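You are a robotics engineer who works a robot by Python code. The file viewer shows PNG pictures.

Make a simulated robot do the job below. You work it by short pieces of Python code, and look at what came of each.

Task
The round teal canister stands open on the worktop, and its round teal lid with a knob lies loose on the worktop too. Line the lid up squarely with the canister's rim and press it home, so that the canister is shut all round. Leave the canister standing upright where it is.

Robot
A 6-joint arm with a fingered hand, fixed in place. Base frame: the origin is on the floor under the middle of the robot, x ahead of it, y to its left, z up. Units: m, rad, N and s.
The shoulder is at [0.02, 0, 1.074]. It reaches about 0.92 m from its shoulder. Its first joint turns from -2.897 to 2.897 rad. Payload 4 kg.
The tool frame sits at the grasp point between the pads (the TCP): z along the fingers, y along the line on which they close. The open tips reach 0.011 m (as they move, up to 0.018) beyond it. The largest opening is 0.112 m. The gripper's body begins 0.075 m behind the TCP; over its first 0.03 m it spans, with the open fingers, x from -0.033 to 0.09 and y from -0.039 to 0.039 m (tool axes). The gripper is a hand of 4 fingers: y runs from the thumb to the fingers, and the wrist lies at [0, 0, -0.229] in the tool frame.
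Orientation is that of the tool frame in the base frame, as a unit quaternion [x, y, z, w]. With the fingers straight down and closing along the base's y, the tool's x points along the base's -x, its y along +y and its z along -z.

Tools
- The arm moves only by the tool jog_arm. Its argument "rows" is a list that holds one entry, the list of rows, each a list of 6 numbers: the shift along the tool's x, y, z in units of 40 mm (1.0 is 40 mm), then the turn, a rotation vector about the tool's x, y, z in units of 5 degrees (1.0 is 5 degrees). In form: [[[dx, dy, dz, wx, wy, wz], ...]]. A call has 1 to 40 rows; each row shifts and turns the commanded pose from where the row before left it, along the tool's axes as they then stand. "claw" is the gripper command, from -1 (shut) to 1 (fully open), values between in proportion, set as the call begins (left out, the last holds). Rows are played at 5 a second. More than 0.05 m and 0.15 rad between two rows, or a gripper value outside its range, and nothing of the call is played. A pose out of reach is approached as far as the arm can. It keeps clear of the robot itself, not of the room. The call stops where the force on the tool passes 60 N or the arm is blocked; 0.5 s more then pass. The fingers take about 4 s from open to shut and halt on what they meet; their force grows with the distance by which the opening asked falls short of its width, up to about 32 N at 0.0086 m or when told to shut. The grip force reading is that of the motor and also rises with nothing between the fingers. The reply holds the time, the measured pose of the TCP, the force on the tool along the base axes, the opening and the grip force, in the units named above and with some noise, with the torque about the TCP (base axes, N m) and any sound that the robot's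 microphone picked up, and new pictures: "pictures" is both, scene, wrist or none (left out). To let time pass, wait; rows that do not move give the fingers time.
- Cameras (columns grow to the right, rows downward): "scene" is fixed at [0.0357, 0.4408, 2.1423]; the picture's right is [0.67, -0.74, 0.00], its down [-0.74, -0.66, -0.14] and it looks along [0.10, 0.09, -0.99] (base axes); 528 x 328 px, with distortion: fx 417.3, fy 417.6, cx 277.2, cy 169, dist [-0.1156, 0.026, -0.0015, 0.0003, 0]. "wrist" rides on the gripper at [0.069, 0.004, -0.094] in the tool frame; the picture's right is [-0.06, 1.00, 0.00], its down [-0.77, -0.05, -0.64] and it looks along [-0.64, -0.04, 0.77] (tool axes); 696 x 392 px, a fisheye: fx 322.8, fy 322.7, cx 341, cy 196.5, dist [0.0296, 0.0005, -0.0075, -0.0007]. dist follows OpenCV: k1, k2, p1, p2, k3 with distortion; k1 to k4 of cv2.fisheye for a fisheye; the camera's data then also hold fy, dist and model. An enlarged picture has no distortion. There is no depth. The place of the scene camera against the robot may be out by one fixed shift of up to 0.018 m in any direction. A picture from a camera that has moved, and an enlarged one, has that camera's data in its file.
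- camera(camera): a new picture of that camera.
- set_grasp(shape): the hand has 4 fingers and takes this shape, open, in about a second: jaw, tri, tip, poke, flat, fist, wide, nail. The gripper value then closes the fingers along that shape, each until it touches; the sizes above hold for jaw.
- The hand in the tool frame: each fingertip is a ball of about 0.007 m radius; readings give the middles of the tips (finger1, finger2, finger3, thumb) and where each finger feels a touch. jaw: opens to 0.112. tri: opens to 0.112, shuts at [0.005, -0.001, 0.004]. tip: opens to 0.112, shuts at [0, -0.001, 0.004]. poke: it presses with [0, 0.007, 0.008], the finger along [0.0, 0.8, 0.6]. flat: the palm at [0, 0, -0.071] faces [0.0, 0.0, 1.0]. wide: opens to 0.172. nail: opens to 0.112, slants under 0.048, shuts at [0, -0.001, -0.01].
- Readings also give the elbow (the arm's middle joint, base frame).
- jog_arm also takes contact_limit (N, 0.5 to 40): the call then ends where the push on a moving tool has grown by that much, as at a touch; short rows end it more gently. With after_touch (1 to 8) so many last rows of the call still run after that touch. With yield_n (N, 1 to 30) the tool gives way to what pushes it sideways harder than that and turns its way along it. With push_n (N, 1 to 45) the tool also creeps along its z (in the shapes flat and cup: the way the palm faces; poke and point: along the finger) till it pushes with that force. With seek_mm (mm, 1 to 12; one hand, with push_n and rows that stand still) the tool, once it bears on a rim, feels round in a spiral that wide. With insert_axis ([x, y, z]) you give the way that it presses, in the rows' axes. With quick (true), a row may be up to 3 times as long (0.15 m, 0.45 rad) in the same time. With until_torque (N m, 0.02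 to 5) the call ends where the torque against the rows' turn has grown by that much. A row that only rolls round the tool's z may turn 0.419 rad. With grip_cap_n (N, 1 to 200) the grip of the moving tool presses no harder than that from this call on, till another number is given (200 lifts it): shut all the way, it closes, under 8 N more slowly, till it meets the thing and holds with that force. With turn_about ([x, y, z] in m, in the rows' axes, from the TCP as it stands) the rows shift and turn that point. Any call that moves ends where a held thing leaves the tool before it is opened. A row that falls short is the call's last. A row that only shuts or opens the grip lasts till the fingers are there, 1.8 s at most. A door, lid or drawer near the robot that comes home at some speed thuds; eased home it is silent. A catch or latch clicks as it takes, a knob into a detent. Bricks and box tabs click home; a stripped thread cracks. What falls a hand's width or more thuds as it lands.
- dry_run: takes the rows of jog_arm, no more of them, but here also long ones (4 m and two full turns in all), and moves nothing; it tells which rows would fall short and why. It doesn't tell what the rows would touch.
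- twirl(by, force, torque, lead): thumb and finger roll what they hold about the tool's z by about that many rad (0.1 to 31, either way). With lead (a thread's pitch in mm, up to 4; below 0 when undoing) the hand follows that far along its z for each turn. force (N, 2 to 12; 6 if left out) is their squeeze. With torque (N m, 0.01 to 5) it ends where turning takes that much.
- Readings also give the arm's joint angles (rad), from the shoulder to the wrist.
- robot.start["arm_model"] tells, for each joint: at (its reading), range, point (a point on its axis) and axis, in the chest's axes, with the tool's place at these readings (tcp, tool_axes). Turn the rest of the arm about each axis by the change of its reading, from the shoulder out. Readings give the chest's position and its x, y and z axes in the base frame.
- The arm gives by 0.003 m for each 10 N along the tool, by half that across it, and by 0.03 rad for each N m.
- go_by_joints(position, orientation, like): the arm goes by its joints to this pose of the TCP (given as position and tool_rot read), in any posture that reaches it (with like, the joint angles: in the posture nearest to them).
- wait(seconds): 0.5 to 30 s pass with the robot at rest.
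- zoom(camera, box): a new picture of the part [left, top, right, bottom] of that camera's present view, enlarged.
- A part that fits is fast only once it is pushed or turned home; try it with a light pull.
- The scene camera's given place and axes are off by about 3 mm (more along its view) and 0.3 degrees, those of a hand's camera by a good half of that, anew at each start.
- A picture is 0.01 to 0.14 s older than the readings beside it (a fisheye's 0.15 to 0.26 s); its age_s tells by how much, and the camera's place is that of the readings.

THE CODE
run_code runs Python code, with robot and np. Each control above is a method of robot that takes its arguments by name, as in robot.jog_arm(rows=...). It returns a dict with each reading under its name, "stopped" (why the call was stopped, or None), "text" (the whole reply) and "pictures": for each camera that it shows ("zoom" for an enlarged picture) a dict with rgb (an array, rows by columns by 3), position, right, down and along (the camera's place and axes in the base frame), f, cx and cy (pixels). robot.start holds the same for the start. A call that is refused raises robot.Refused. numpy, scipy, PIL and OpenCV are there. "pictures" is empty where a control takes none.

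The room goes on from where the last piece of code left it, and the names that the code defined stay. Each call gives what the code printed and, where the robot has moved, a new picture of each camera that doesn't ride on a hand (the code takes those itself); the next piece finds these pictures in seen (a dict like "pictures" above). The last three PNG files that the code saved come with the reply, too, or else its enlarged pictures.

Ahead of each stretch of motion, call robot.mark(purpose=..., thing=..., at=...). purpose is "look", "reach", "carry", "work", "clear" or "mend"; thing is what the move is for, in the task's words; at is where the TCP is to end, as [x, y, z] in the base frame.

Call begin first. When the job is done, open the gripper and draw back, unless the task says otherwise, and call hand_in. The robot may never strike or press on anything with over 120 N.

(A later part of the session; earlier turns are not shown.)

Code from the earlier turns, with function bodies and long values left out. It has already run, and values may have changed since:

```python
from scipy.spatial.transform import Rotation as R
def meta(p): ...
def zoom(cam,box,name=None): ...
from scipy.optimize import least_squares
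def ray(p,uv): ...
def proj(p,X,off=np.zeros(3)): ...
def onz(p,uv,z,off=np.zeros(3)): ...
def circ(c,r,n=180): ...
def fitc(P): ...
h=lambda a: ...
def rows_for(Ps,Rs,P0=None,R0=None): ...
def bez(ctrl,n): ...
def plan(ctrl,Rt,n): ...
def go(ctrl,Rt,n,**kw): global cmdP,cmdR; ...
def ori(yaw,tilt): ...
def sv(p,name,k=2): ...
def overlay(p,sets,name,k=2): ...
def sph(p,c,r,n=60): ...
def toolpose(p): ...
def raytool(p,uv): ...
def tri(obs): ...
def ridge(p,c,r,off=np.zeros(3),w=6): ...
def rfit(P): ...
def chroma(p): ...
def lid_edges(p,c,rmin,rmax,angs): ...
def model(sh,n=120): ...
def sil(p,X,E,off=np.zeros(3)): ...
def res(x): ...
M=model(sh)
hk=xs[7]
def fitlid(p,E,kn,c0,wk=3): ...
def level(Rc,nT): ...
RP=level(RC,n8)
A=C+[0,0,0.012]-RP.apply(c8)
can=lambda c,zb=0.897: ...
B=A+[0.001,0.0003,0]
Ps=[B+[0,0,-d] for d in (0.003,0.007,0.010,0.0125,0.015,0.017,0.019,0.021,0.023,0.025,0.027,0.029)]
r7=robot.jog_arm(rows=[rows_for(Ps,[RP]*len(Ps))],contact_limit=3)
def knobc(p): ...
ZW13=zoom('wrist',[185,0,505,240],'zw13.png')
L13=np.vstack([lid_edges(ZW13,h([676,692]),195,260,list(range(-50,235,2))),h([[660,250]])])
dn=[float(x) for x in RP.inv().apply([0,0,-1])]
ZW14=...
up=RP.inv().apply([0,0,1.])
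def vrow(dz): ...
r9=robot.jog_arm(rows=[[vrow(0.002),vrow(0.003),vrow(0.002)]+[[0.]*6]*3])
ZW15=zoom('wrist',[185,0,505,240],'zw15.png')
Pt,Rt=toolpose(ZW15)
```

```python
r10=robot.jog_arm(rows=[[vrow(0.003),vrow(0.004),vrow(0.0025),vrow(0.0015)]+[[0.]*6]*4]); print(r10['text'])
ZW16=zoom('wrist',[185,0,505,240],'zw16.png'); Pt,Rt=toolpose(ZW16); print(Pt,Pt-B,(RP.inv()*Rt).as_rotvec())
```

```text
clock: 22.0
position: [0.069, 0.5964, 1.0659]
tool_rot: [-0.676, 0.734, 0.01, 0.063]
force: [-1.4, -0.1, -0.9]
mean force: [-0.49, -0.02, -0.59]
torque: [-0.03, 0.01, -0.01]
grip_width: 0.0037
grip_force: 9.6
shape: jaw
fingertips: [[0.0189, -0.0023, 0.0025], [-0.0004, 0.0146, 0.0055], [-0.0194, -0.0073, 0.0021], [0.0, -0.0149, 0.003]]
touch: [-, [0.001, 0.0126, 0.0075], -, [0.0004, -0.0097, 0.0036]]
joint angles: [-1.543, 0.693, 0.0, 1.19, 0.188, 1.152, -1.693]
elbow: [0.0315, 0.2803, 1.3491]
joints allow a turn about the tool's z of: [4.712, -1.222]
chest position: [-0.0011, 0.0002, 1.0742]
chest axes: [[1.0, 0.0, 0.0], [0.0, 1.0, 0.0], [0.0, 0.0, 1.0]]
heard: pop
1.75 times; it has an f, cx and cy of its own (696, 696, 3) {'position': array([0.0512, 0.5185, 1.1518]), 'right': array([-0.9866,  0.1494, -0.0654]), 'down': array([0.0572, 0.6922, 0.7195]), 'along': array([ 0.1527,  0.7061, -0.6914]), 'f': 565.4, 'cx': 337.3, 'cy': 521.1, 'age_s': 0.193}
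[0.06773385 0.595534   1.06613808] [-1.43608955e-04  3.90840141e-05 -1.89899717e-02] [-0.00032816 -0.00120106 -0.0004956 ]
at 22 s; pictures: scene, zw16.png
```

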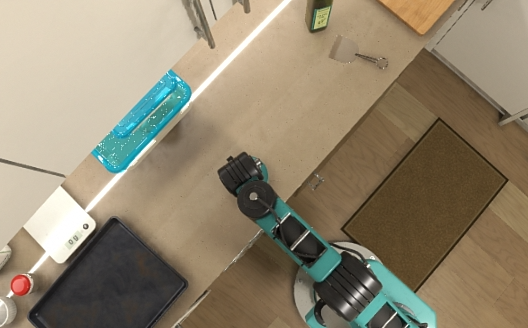

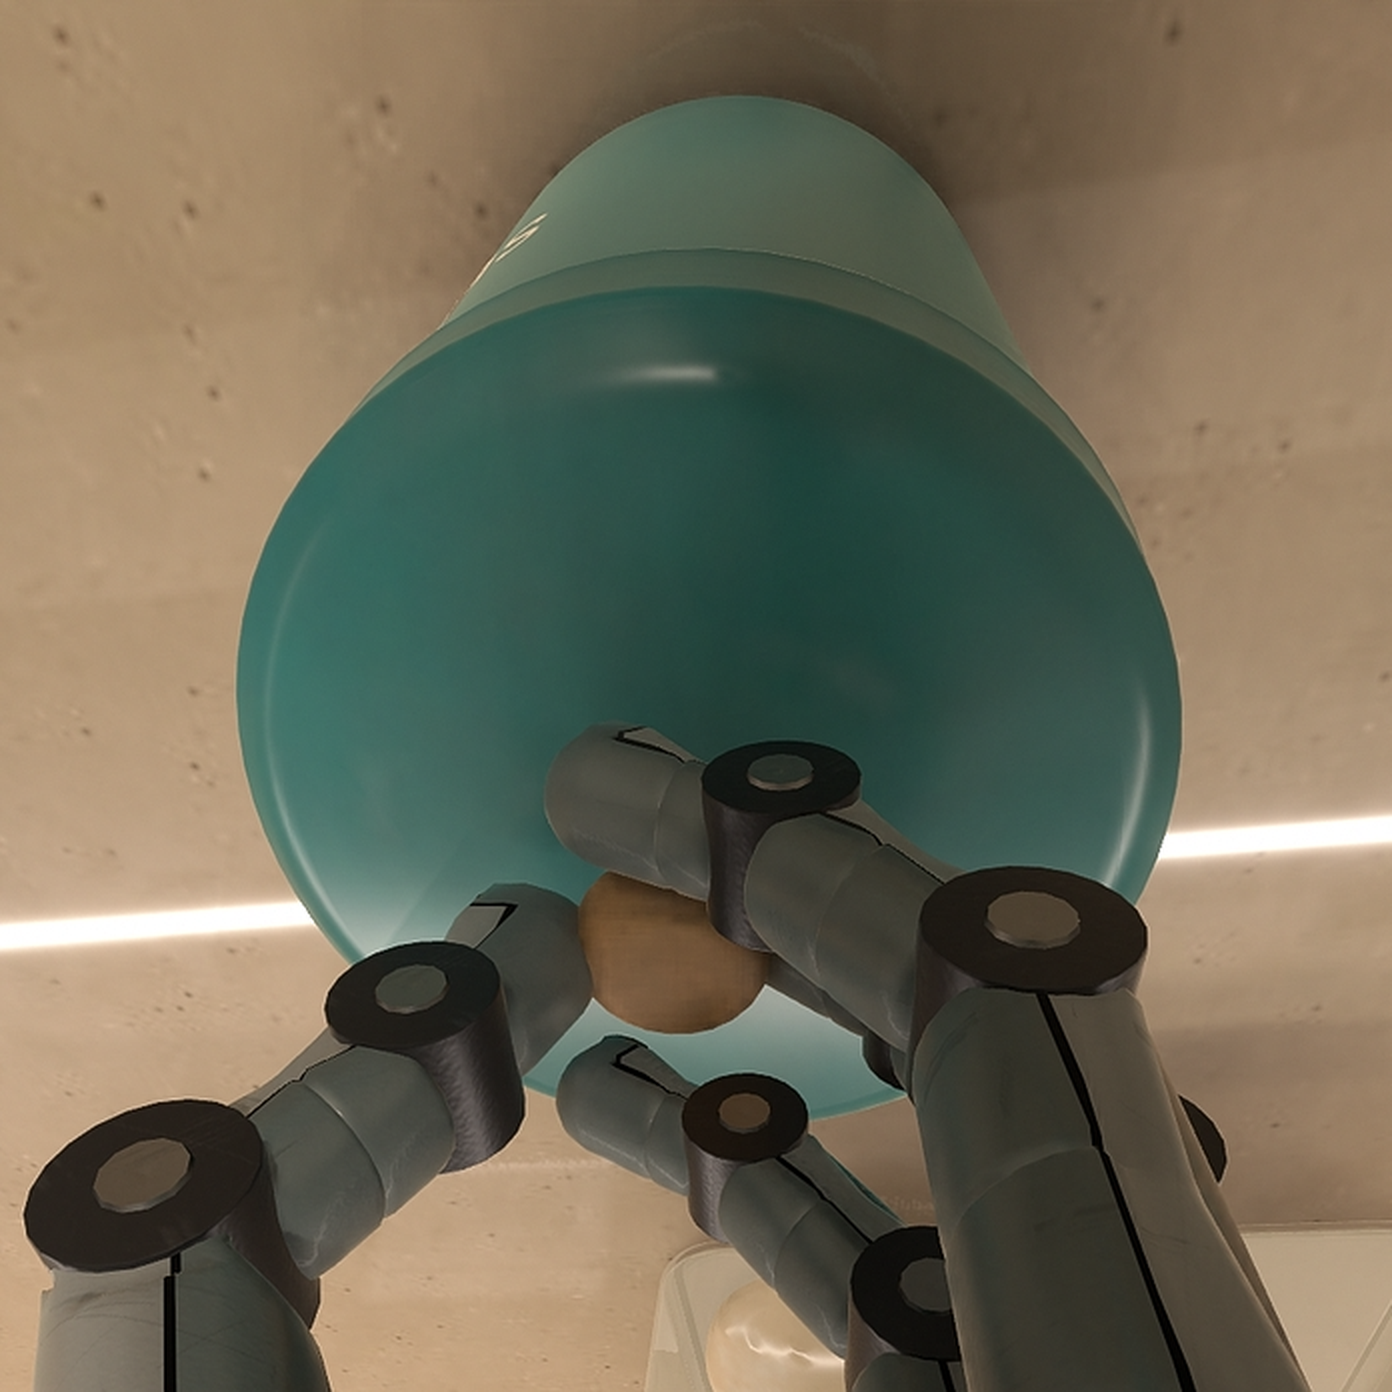

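```python
def state(p,cl,kn,extra,cc):
    L=np.vstack([lid_edges(p,h(cl),195,260,list(range(-45,230,2))),h(extra)])
    x,c,n=fitlid(p,L,h(kn),[0.07,0.596,1.02],1)
    CE=lid_edges(p,h(cc),110,175,range(196,352,2))
    s=least_squares(lambda c:sil(p,can(c),CE),[0.07,0.596],x_scale=.001,loss='soft_l1'); print('  canister',len(CE),s.x.round(4),np.std(s.fun).round(2))
    s2=least_squares(lambda c:sil(p,can(c,c[2]),CE),[0.07,0.596,0.897],x_scale=.001,loss='soft_l1'); print('  canister',s2.x.round(4),np.std(s2.fun).round(2))
    return x,c,n,s.x
state(ZW13,[676,692],[650,953],[[660,250]],[715,380])
state(ZW14,[676,700],[658,964],[[665,248]],[705,375])
state(ZW15,[690,696],[674,957],[[685,246]],[718,378])
x16,c16,n16,cc16=state(ZW16,[709,690],[675,942],[[700,249]],[735,378])
ZS6=zoom('scene',[208,151,292,204],'zs6.png')
Q=R.from_rotvec([x16[3],x16[4],0])
overlay(ZW16,[(Q.apply(M)+x16[:3],'yellow'),(Q.apply(circ([0,0,hk],0.0105,40))+x16[:3],'blue'),(can(cc16),'red')],'o.png')
```

```text
code19:10: RuntimeWarning: Mean of empty slice.
  if i+24<len(v) and v[i+12:i+24].mean()<-0.03 and v[max(i-30,0):i-10].mean()>0.04: out.append(P[i]); break
numpy/_core/_methods.py:144: RuntimeWarning: invalid value encountered in scalar divide
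  ret = ret.dtype.type(ret / rcount)
c [0.0718 0.5963 1.0197] tilt deg [0.11 0.01] rms 4.43 in tool [ 0.003  -0.0006  0.0424] [-0.0962 -0.0751 -0.9925] knob [-0.0007 -0.0035  0.0042]
  canister 48 [0.0718 0.596 ] 0.22
  canister [0.0718 0.596  0.8974] 0.22
c [0.072  0.5952 1.0202] tilt deg [-0.06 -0.19] rms 3.39 in tool [ 0.0034 -0.0006  0.0403] [-0.1104 -0.0574 -0.9922] knob [-0.0008 -0.0028  0.0022]
  canister 46 [0.0721 0.5955] 0.29
  canister [0.072  0.5952 0.9   ] 0.2
c [0.0719 0.5949 1.0186] tilt deg [-0.13 -0.28] rms 2.94 in tool [0.0034 0.0009 0.0414] [-0.1068 -0.0586 -0.9926] knob [-0.0007 -0.0013  0.0033]
  canister 44 [0.0722 0.5949] 0.21
  canister [0.0722 0.5949 0.897 ] 0.21
c [0.068  0.5975 1.0221] tilt deg [1.33 1.9 ] rms 2.95 in tool [0.0026 0.0031 0.0439] [-0.083  -0.107  -0.9908] knob [-0.0006 -0.0011  0.0058]
  canister 43 [0.0684 0.5973] 0.23
  canister [0.0683 0.5973 0.8973] 0.23
6.18 times; it has an f, cx and cy of its own (328, 528, 3) {'position': array([0.0357, 0.4408, 2.1423]), 'right': array([ 0.6699, -0.7425,  0.    ]), 'down': array([-0.7354, -0.6635, -0.1378]), 'along': array([ 0.1023,  0.0923, -0.9905]), 'f': 2578.9, 'cx': 432.8, 'cy': 111.1, 'age_s': 0.119}
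at 22 s; pictures: zs6.png, o.png
```

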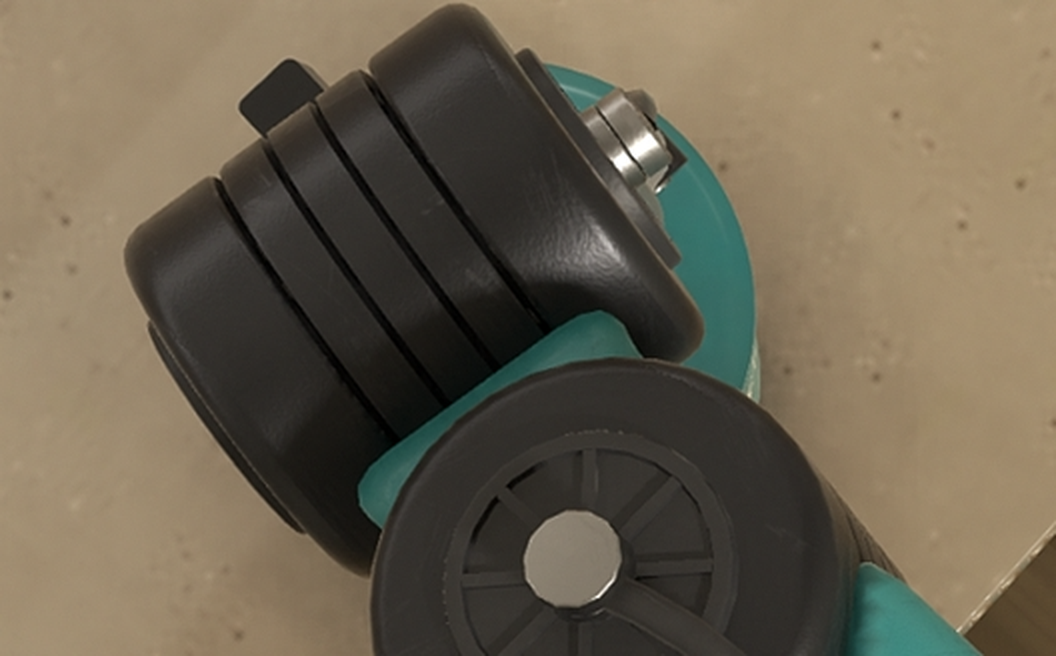

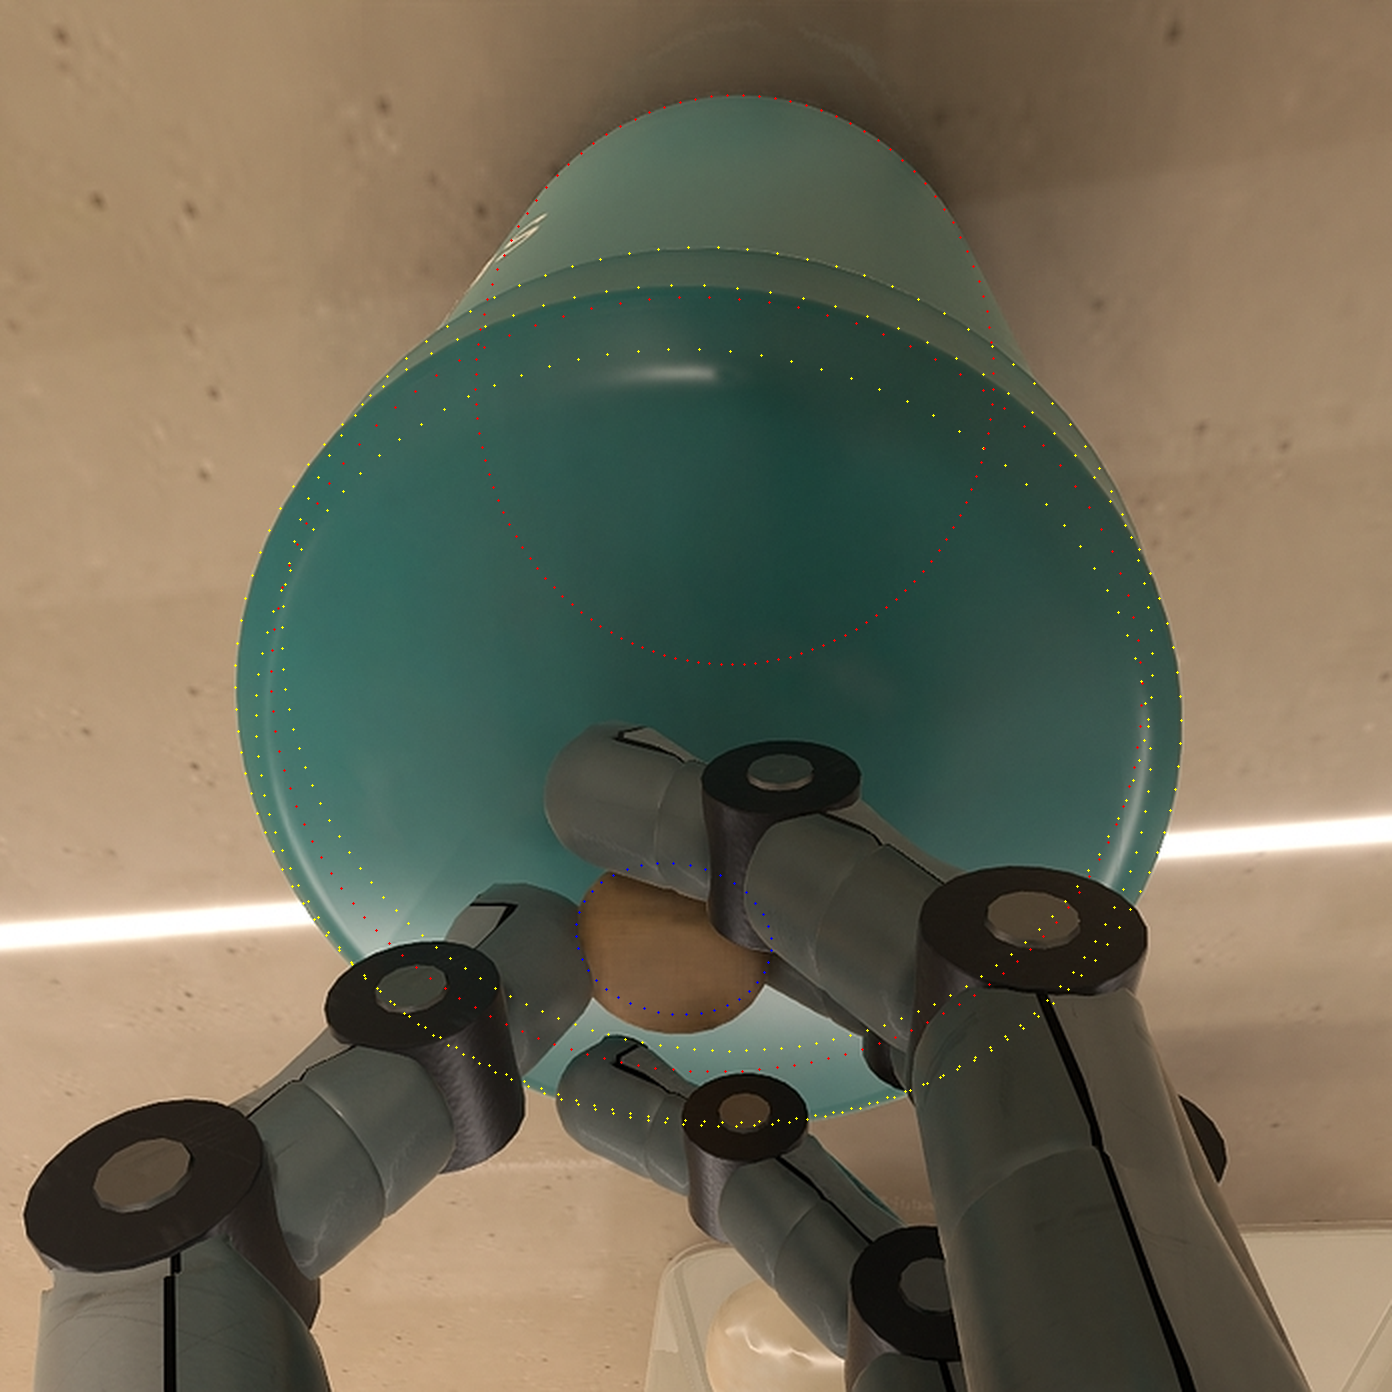

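```python
cmdP=np.array([B[0],B[1],1.066]); cmdR=RP
RP2=level(RP,n16); lidc=cmdP+RP.apply(c16)
A2=lidc+[0,0,0.016]-RP2.apply(c16)
robot.mark(purpose='mend',thing='lift the round teal lid clear to seat it again',at=[float(x) for x in A2])
r11=go([A2],RP2,5)
ZW17=zoom('wrist',[185,0,505,240],'zw17.png'); Pt,Rt=toolpose(ZW17); print(Pt,Pt-A2,(RP2.inv()*Rt).as_rotvec())
x17,c17,n17,cc17=state(ZW17,[709,690],[675,942],[[700,249]],[745,365])
```

```text
clock: 23.3
position: [0.0679, 0.5966, 1.0815]
tool_rot: [-0.676, 0.734, -0.008, 0.067]
force: [0.1, 0.5, -0.5]
torque: [-0.02, -0.01, 0.04]
grip_width: 0.0038
grip_force: 9.6
shape: jaw
fingertips: [[0.0189, -0.0023, 0.0025], [-0.0004, 0.0146, 0.0055], [-0.0194, -0.0073, 0.0021], [0.0, -0.0149, 0.003]]
touch: [-, [0.0018, 0.0113, 0.0063], -, [0.0001, -0.0103, 0.0039]]
joint angles: [-1.576, 0.712, 0.0, 1.103, 0.339, 1.234, -1.81]
elbow: [0.0195, 0.2836, 1.3452]
joints allow a turn about the tool's z of: [4.712, -1.222]
chest position: [-0.0011, 0.0002, 1.0742]
chest axes: [[1.0, 0.0, 0.0], [0.0, 1.0, 0.0], [0.0, 0.0, 1.0]]
1.75 times; it has an f, cx and cy of its own (696, 696, 3) {'position': array([0.047 , 0.5212, 1.1688]), 'right': array([-0.9843,  0.1477, -0.097 ]), 'down': array([0.0367, 0.7076, 0.7056]), 'along': array([ 0.1728,  0.6909, -0.7019]), 'f': 565.4, 'cx': 337.3, 'cy': 521.1, 'age_s': 0.166}
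[0.06602141 0.59635859 1.08199595] [-4.00536368e-04 -1.09669113e-04 -1.14489752e-06] [-4.55601018e-03 -1.19007147e-03 -4.24004546e-05]
c [0.0681 0.5979 1.0381] tilt deg [1.33 0.34] rms 2.67 in tool [0.002  0.0025 0.0439] [-0.0615 -0.1103 -0.992 ] knob [-0.0004 -0.0017  0.0058]
  canister 46 [0.0684 0.5972] 0.21
  canister [0.0683 0.5971 0.8985] 0.19
at 23 s; pictures: scene, zw17.png
```

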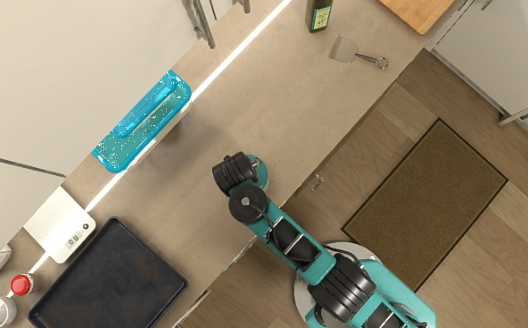

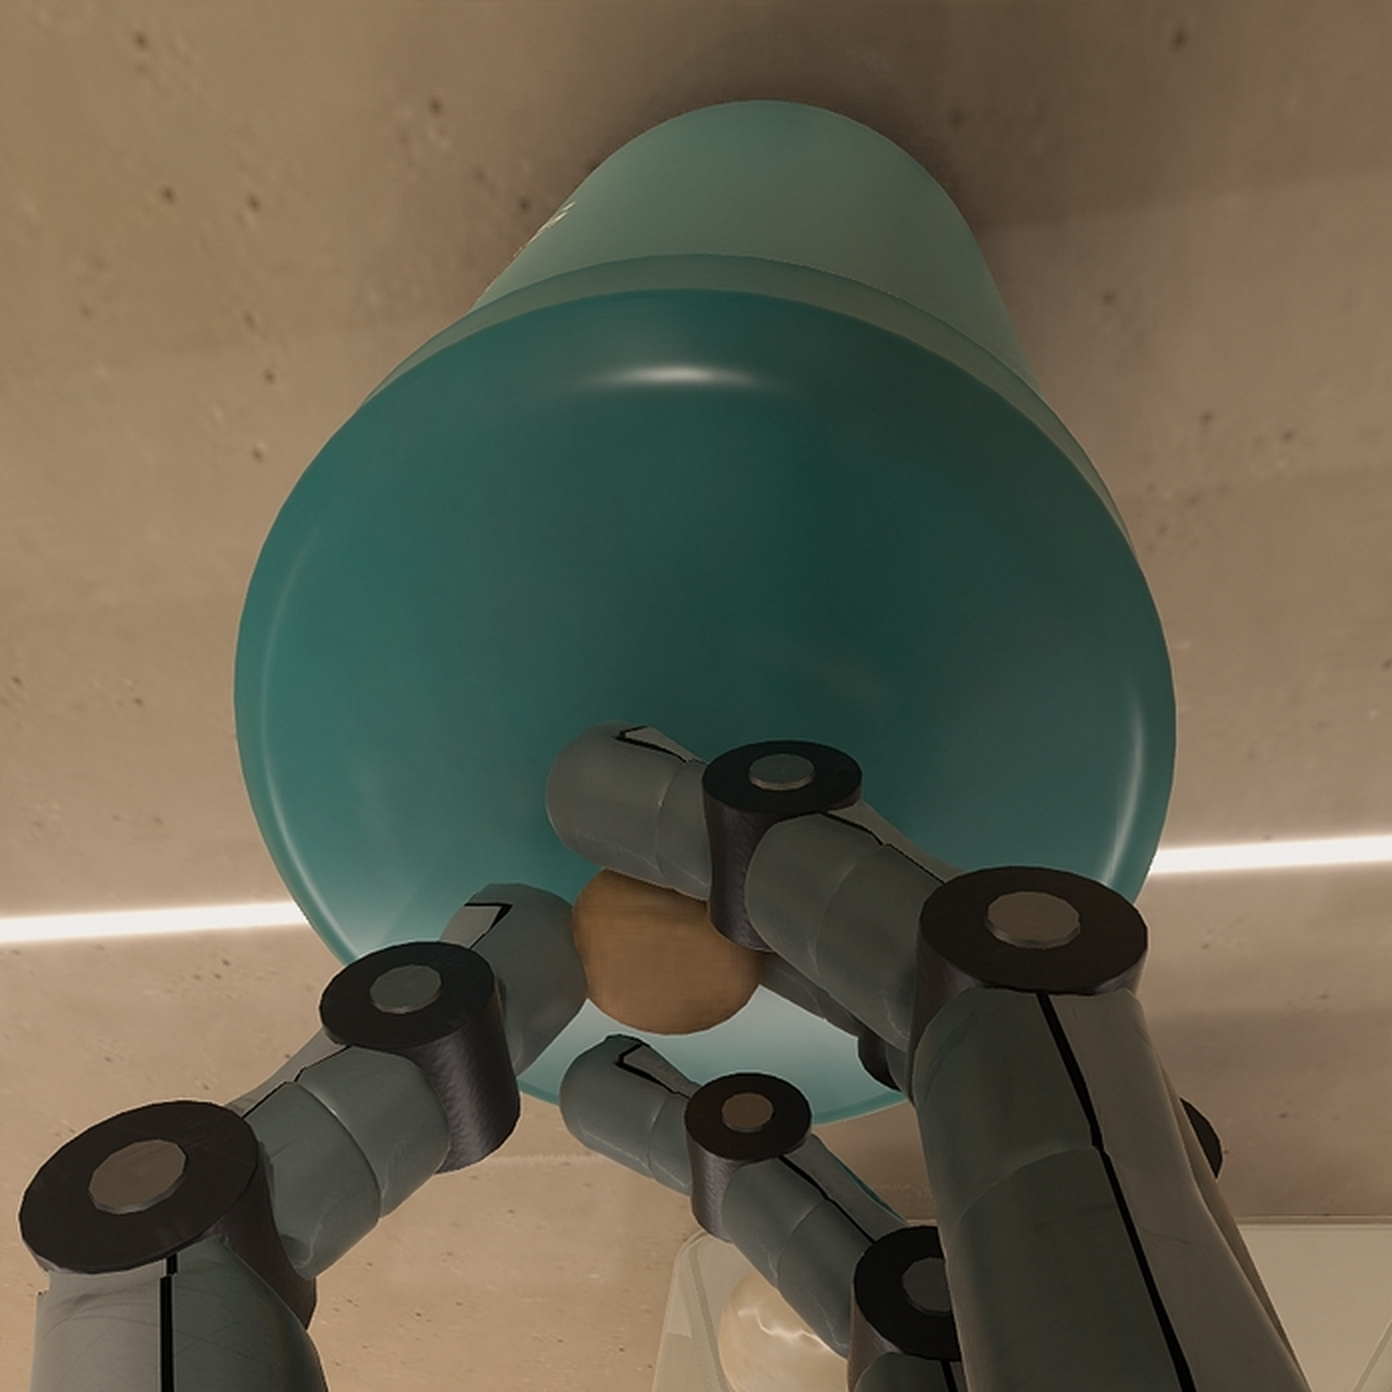

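```python
Q=R.from_rotvec([x17[3],x17[4],0]); RP3=Q.inv()*RP2
lidc=A2+RP2.apply(c17)+np.r_[cc17-x17[:2],0]
A3=lidc-RP3.apply(c17); S=A3+[0,0,1.0195-x17[2]]; print(S)
Ps=[A3+[0,0,-0.002],A3+[0,0,-0.004],A3+[0,0,-0.007],A3+[0,0,-0.0105],A3+[0,0,-0.014],A3+[0,0,-0.017],S+[0,0,-0.001]]
robot.mark(purpose='mend',thing='set the round teal lid on the rim again',at=[float(x) for x in S])
r12=robot.jog_arm(rows=[rows_for(Ps,[RP3]*len(Ps))]); cmdP,cmdR=Ps[-1],RP3; print(r12['text'])
if r12['stopped'] is None and np.linalg.norm(r12['force'])<6:
    robot.mark(purpose='work',thing='press the round teal lid home',at=[float(x) for x in S+[0,0,-0.004]])
    Ps=[S+[0,0,-d] for d in (0.004,0.008,0.012,0.015,0.018,0.020,0.020,0.020,0.020)]
    r13=robot.jog_arm(rows=[rows_for(Ps,[RP3]*len(Ps))]); cmdP=Ps[-1]; print(r13['text'])
ZW18=zoom('wrist',[185,0,505,240],'zw18.png'); Pt,Rt=toolpose(ZW18); print(Pt,Pt-S,(RP3.inv()*Rt).as_rotvec())
```

```text
[0.06641953 0.5967319  1.06343349]
clock: 25.2
position: [0.0687, 0.5973, 1.0629]
tool_rot: [-0.677, 0.733, -0.022, 0.061]
force: [1.4, -0.9, 1.3]
torque: [-0.05, 0.05, 0.03]
grip_width: 0.0032
grip_force: 22.2
shape: jaw
fingertips: [[0.0189, -0.0087, -0.0013], [-0.0002, 0.0146, 0.0057], [-0.0189, -0.0129, -0.0024], [0.0001, -0.0136, 0.0025]]
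touch: [-, [0.0009, 0.0135, 0.0073], -, [-0.0001, -0.0081, 0.0046]]
joint angles: [-1.581, 0.742, 0.0, 1.108, 0.358, 1.22, -1.822]
elbow: [0.0175, 0.2916, 1.3353]
joints allow a turn about the tool's z of: [4.712, -1.222]
chest position: [-0.0011, 0.0001, 1.0742]
chest axes: [[1.0, 0.0, 0.0], [0.0, 1.0, 0.0001], [0.0, -0.0001, 1.0]]
heard: snap
clock: 27.1
position: [0.0691, 0.5982, 1.0603]
tool_rot: [-0.676, 0.734, -0.015, 0.062]
force: [1.2, -2.0, 37.4]
mean force: [1.55, -1.99, 37.09]
torque: [-0.11, 0.35, -0.01]
grip_width: 0.0049
grip_force: 22.3
shape: jaw
fingertips: [[0.0189, -0.0087, -0.0013], [-0.0003, 0.0144, 0.0053], [-0.0189, -0.0129, -0.0024], [0.0001, -0.0136, 0.0025]]
touch: [-, [0.0033, 0.0137, 0.0095], -, [-0.0005, -0.0087, 0.0019]]
joint angles: [-1.573, 0.733, 0.0, 1.131, 0.309, 1.197, -1.782]
elbow: [0.022, 0.2872, 1.336]
joints allow a turn about the tool's z of: [4.712, -1.222]
chest position: [-0.0001, -0.0012, 1.0734]
chest axes: [[1.0, 0.0, 0.0], [0.0, 1.0, 0.0007], [0.0, -0.0007, 1.0]]
1.75 times; it has an f, cx and cy of its own (696, 696, 3) {'position': array([0.0471, 0.5226, 1.1478]), 'right': array([-0.9837,  0.1486, -0.1009]), 'down': array([0.0363, 0.7147, 0.6984]), 'along': array([ 0.1758,  0.6835, -0.7085]), 'f': 565.4, 'cx': 337.3, 'cy': 521.1, 'age_s': 0.182}
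[0.06647537 0.59683546 1.06028279] [ 5.58416722e-05  1.03554503e-04 -3.15069886e-03] [-0.00888743 -0.0135605   0.00353721]
at 27 s; pictures: scene, zw18.png
```

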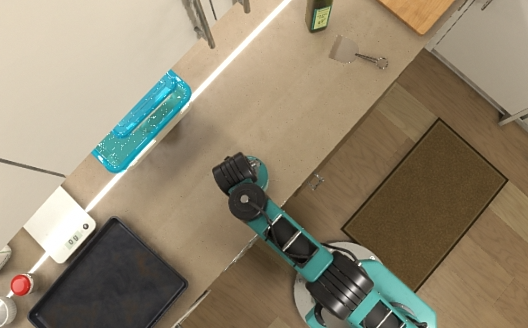

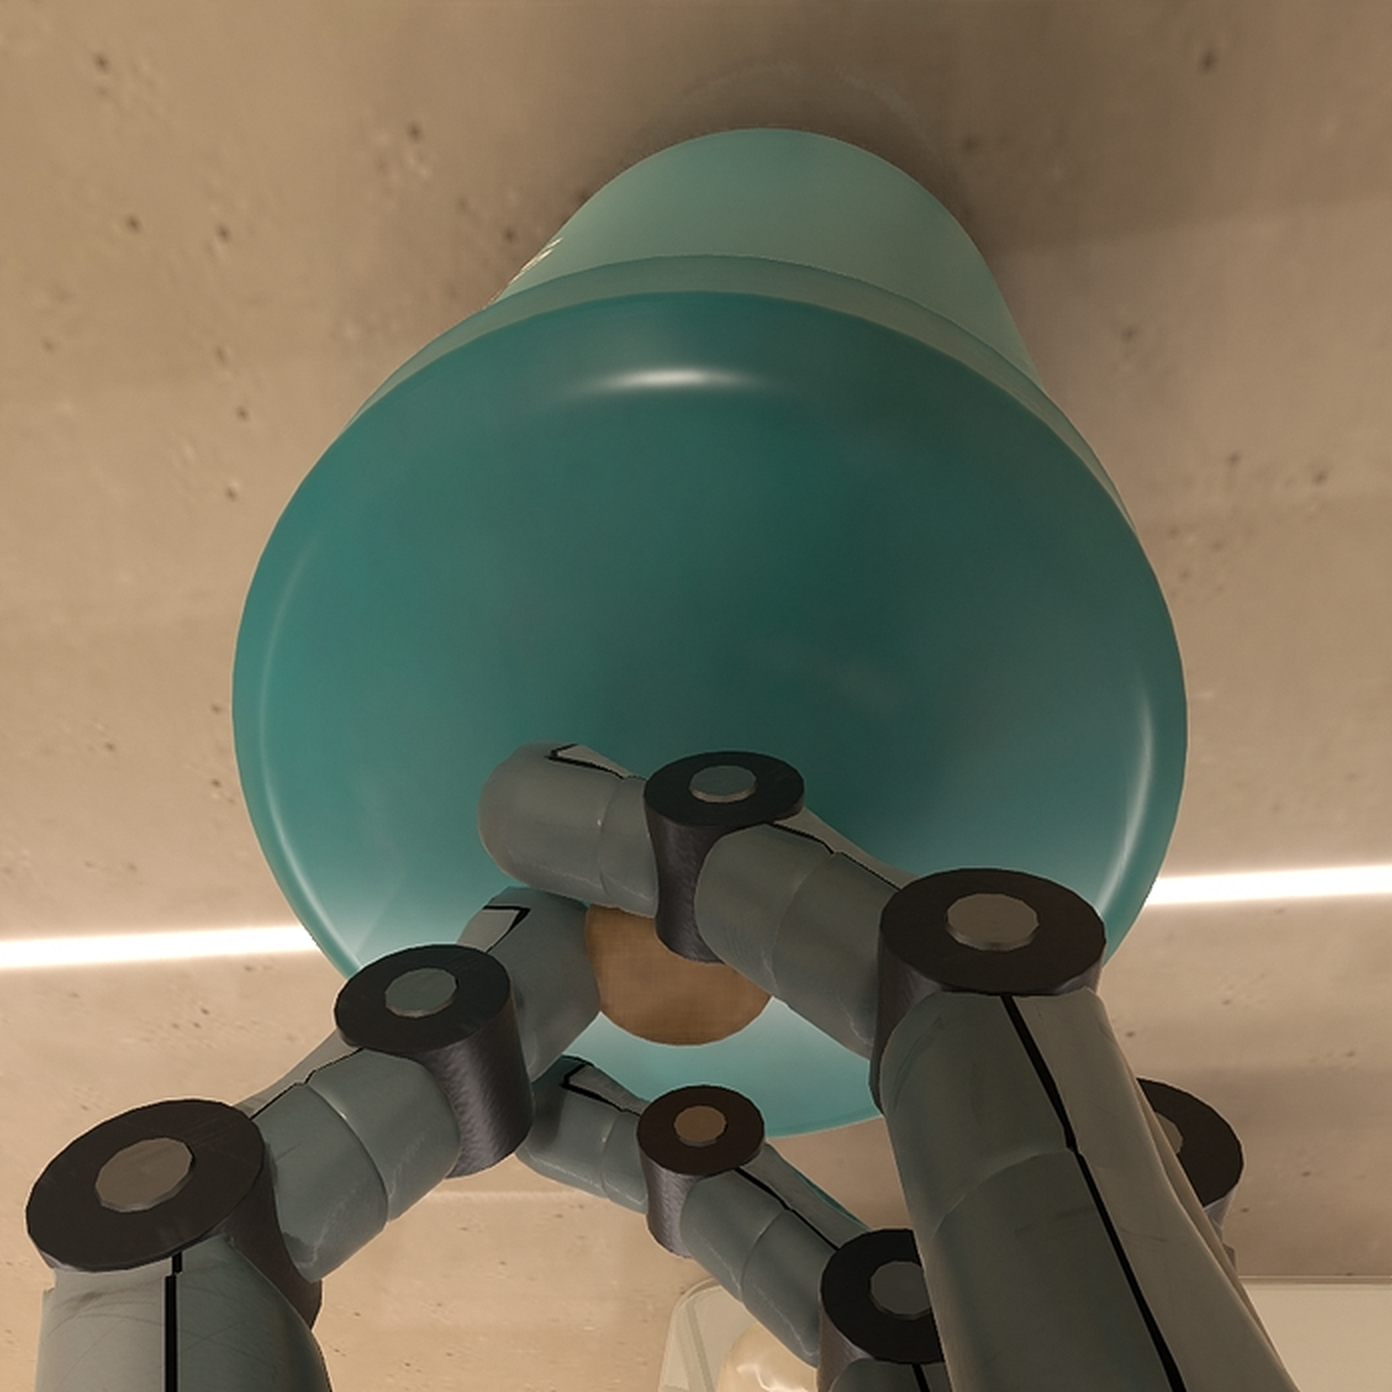

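```python
x18,c18,n18,cc18=state(ZW18,[709,700],[681,953],[[705,255]],[755,400])
S2=S+[0.0007,-0.0008,0]
robot.mark(purpose='work',thing='ease off and check the round teal lid with a light pull',at=[float(x) for x in S2])
Ps=[cmdP+(S2+[0,0,-0.0025]-cmdP)*u for u in (0.15,0.45,0.75,0.93,1,1,1,1)]
r14=robot.jog_arm(rows=[rows_for(Ps,[RP3]*len(Ps))]); cmdP=Ps[-1]; print(r14['text'])
ZW19=zoom('wrist',[185,0,505,240],'zw19.png'); Pt,Rt=toolpose(ZW19); print(Pt,Pt-S,(RP3.inv()*Rt).as_rotvec())
```

```text
c [0.068  0.5977 1.0182] tilt deg [ 0.02 -0.92] rms 3.37 in tool [0.0022 0.003  0.042 ] [-0.0726 -0.0899 -0.9933] knob [-0.0006 -0.0004  0.0038]
  canister 47 [0.0681 0.5979] 0.89
  canister [0.068  0.5977 0.8989] 0.85
clock: 28.8
position: [0.0689, 0.5965, 1.0624]
tool_rot: [-0.677, 0.733, -0.021, 0.061]
force: [1.2, 0.5, 5.1]
mean force: [1.6, 0.44, 4.68]
torque: [-0.02, 0.15, -0.01]
grip_width: 0.0036
grip_force: 21.7
shape: jaw
fingertips: [[0.0189, -0.0087, -0.0013], [0.0003, 0.0159, 0.0058], [-0.0189, -0.0129, -0.0024], [-0.0004, -0.0119, 0.0014]]
touch: [-, [0.0022, 0.0139, 0.0082], -, [0.0003, -0.0068, 0.0031]]
joint angles: [-1.578, 0.738, 0.0, 1.114, 0.346, 1.218, -1.815]
elbow: [0.0155, 0.2888, 1.3366]
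joints allow a turn about the tool's z of: [4.712, -1.222]
chest position: [0.0004, -0.0, 1.0742]
chest axes: [[1.0, 0.0, 0.0], [0.0, 1.0, 0.0001], [0.0, -0.0001, 1.0]]
1.75 times; it has an f, cx and cy of its own (696, 696, 3) {'position': array([0.0483, 0.5234, 1.1507]), 'right': array([-0.9834,  0.1444, -0.1096]), 'down': array([0.0296, 0.7243, 0.6888]), 'along': array([ 0.1789,  0.6741, -0.7166]), 'f': 565.4, 'cx': 337.3, 'cy': 521.1, 'age_s': 0.19}
[0.06807673 0.59648025 1.06230471] [ 0.0016572  -0.00025165 -0.00112878] [-0.0012229  -0.00081724 -0.00115025]
at 29 s; pictures: scene, zw19.png
```

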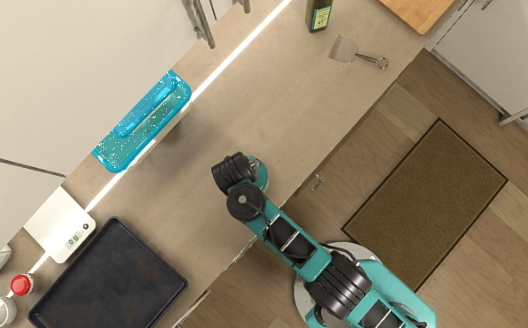

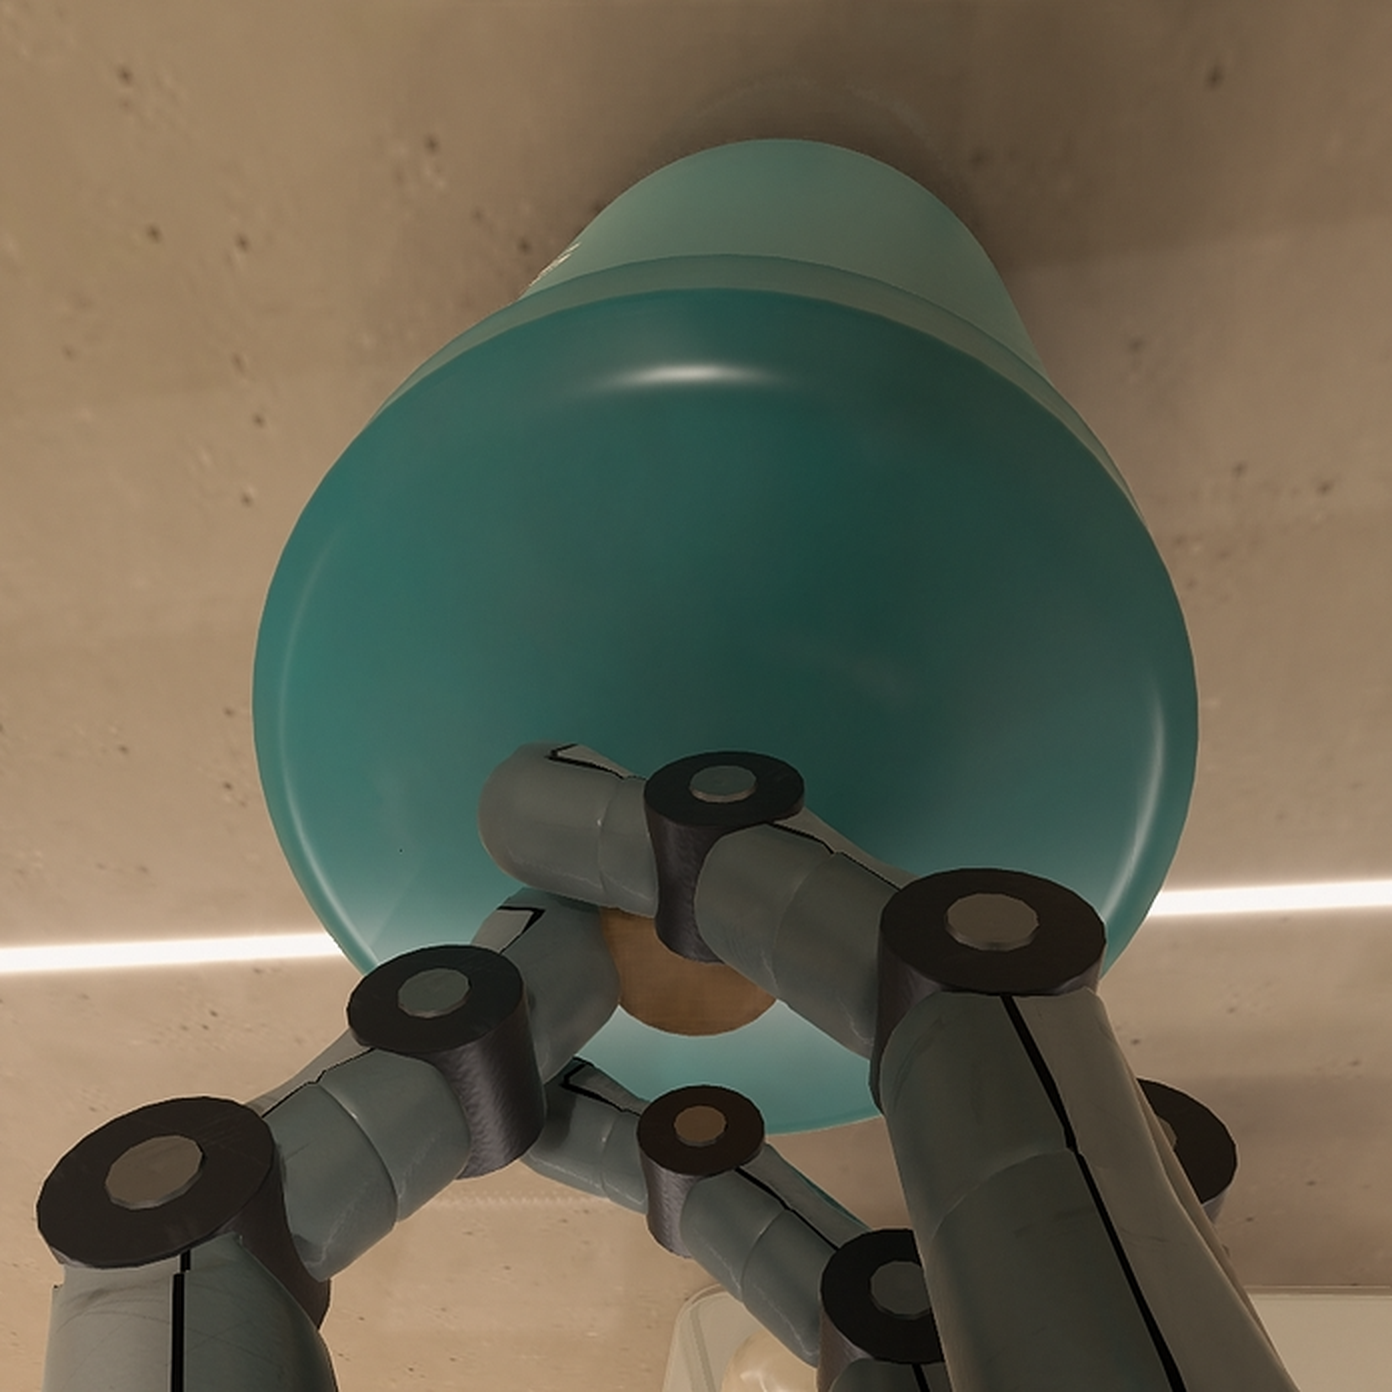

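```python
T=cmdP+[0.0008,0.0002,0.003]
Ps=[cmdP+(T-cmdP)*u for u in (0.4,0.75,1,1,1,1,1)]
r15=robot.jog_arm(rows=[rows_for(Ps,[RP3]*len(Ps))]); cmdP=Ps[-1]; print(r15['text'])
ZW20=zoom('wrist',[185,0,505,240],'zw20.png'); Pt,Rt=toolpose(ZW20); print(Pt,Pt-S,(RP3.inv()*Rt).as_rotvec())
```

```text
clock: 30.3
position: [0.0694, 0.5967, 1.0654]
tool_rot: [-0.677, 0.733, -0.023, 0.061]
force: [0.2, -0.3, 1.6]
mean force: [0.15, -0.08, 1.1]
torque: [-0.04, 0.06, -0.01]
grip_width: 0.0027
grip_force: 21.8
shape: jaw
fingertips: [[0.0189, -0.0087, -0.0013], [0.0003, 0.0159, 0.0058], [-0.0189, -0.0129, -0.0024], [0.0005, -0.0108, 0.0016]]
touch: [-, [0.0024, 0.0152, 0.0066], -, [-0.0005, -0.0062, 0.0034]]
joint angles: [-1.58, 0.74, 0.0, 1.107, 0.36, 1.225, -1.826]
elbow: [0.0188, 0.2895, 1.3346]
joints allow a turn about the tool's z of: [4.712, -1.222]
chest position: [0.0004, 0.0001, 1.0742]
chest axes: [[1.0, 0.0, 0.0], [0.0, 1.0, 0.0], [0.0, 0.0, 1.0]]
heard: pop
1.75 times; it has an f, cx and cy of its own (696, 696, 3) {'position': array([0.0485, 0.5236, 1.1521]), 'right': array([-0.9832,  0.1447, -0.1107]), 'down': array([0.0296, 0.7264, 0.6866]), 'along': array([ 0.1798,  0.6718, -0.7185]), 'f': 565.4, 'cx': 337.3, 'cy': 521.1, 'age_s': 0.197}
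[0.06838287 0.59639784 1.06349574] [ 1.96334199e-03 -3.34058688e-04  6.22477982e-05] [-0.00029013  0.00221962 -0.00091189]
at 30 s; pictures: scene, zw20.png
```

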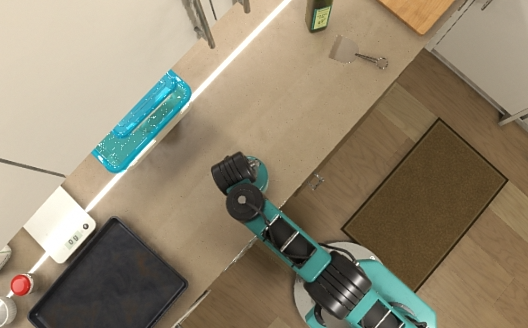

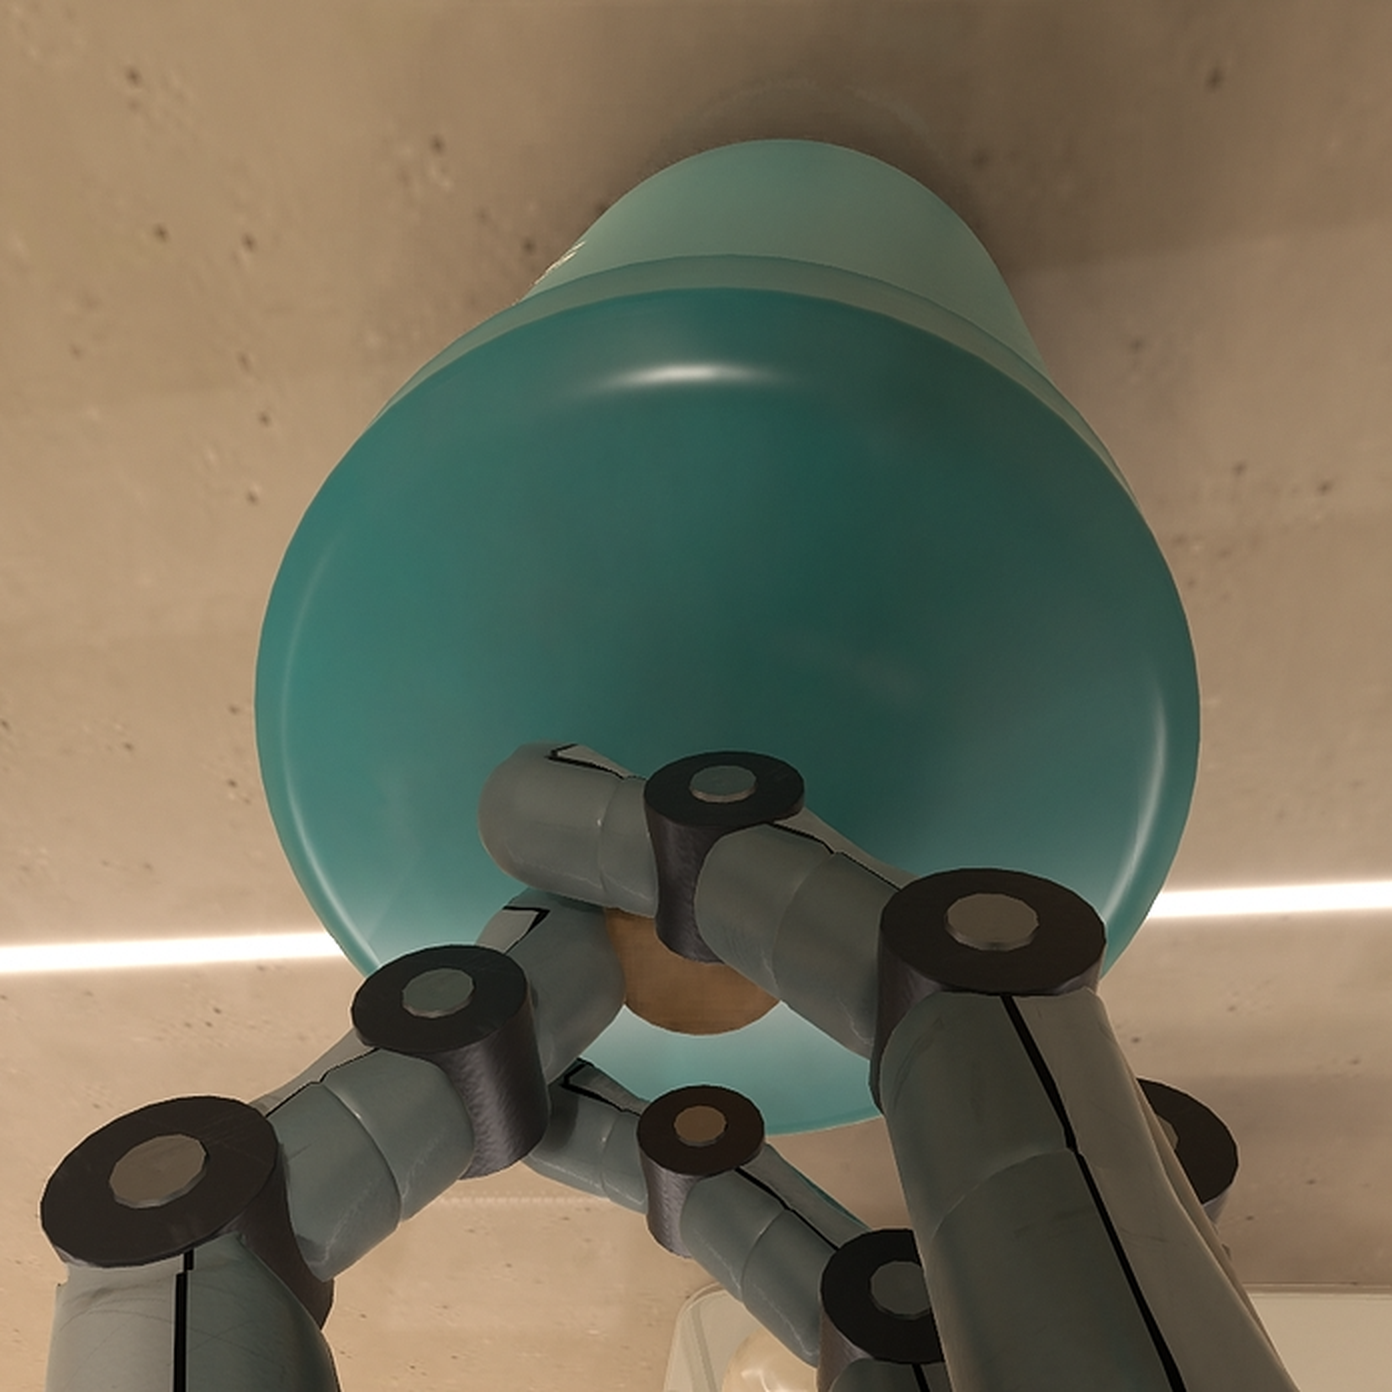

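```python
x20,c20,n20,cc20=state(ZW20,[727,700],[697,943],[[720,255]],[770,410])
A4=cmdP+[0,0,0.015]
robot.mark(purpose='mend',thing='lift the round teal lid clear with a softer grip',at=[float(x) for x in A4])
Ps=[cmdP+(A4-cmdP)*u for u in (0,0.05,0.25,0.6,0.9,1)]
r16=robot.jog_arm(rows=[rows_for(Ps,[RP3]*len(Ps))],grip_cap_n=5); cmdP=A4; print(r16['text'])
ZW21=zoom('wrist',[185,0,505,240],'zw21.png'); Pt,Rt=toolpose(ZW21); print(Pt,Pt-A4,(RP3.inv()*Rt).as_rotvec())
```

```text
c [0.0685 0.5972 1.0196] tilt deg [-0.06 -1.34] rms 2.9 in tool [0.0017 0.005  0.0436] [-0.0573 -0.0914 -0.9942] knob [-0.0005  0.0015  0.0054]
  canister 51 [0.0685 0.597 ] 1.28
  canister [0.0685 0.597  0.8968] 1.28
clock: 32.0
position: [0.0693, 0.5957, 1.0774]
tool_rot: [-0.678, 0.732, -0.023, 0.061]
force: [0.2, -0.1, -1.5]
torque: [0.03, -0.02, 0.03]
grip_width: 0.0036
grip_force: 5.1
shape: jaw
fingertips: [[0.0191, -0.0022, 0.0025], [-0.0004, 0.0116, 0.006], [-0.0191, -0.0048, 0.0027], [-0.0002, -0.0169, 0.0032]]
touch: [-, [0.001, 0.0105, 0.0085], -, [0.0001, -0.0112, 0.0044]]
joint angles: [-1.587, 0.74, 0.0, 1.063, 0.415, 1.265, -1.876]
elbow: [0.0179, 0.2894, 1.3357]
joints allow a turn about the tool's z of: [4.887, -1.047]
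chest position: [0.0004, 0.0001, 1.0742]
chest axes: [[1.0, 0.0, 0.0], [0.0, 1.0, 0.0], [0.0, 0.0, 1.0]]
1.75 times; it has an f, cx and cy of its own (696, 696, 3) {'position': array([0.0486, 0.5227, 1.166 ]), 'right': array([-0.9829,  0.1459, -0.1121]), 'down': array([0.0293, 0.7255, 0.6877]), 'along': array([ 0.1816,  0.6726, -0.7173]), 'f': 565.4, 'cx': 337.3, 'cy': 521.1, 'age_s': 0.187}
[0.06869906 0.59559765 1.07752667] [ 0.00077953 -0.00053425 -0.00140682] [0.00124245 0.00086206 0.00021129]
at 32 s; pictures: scene, zw21.png
```

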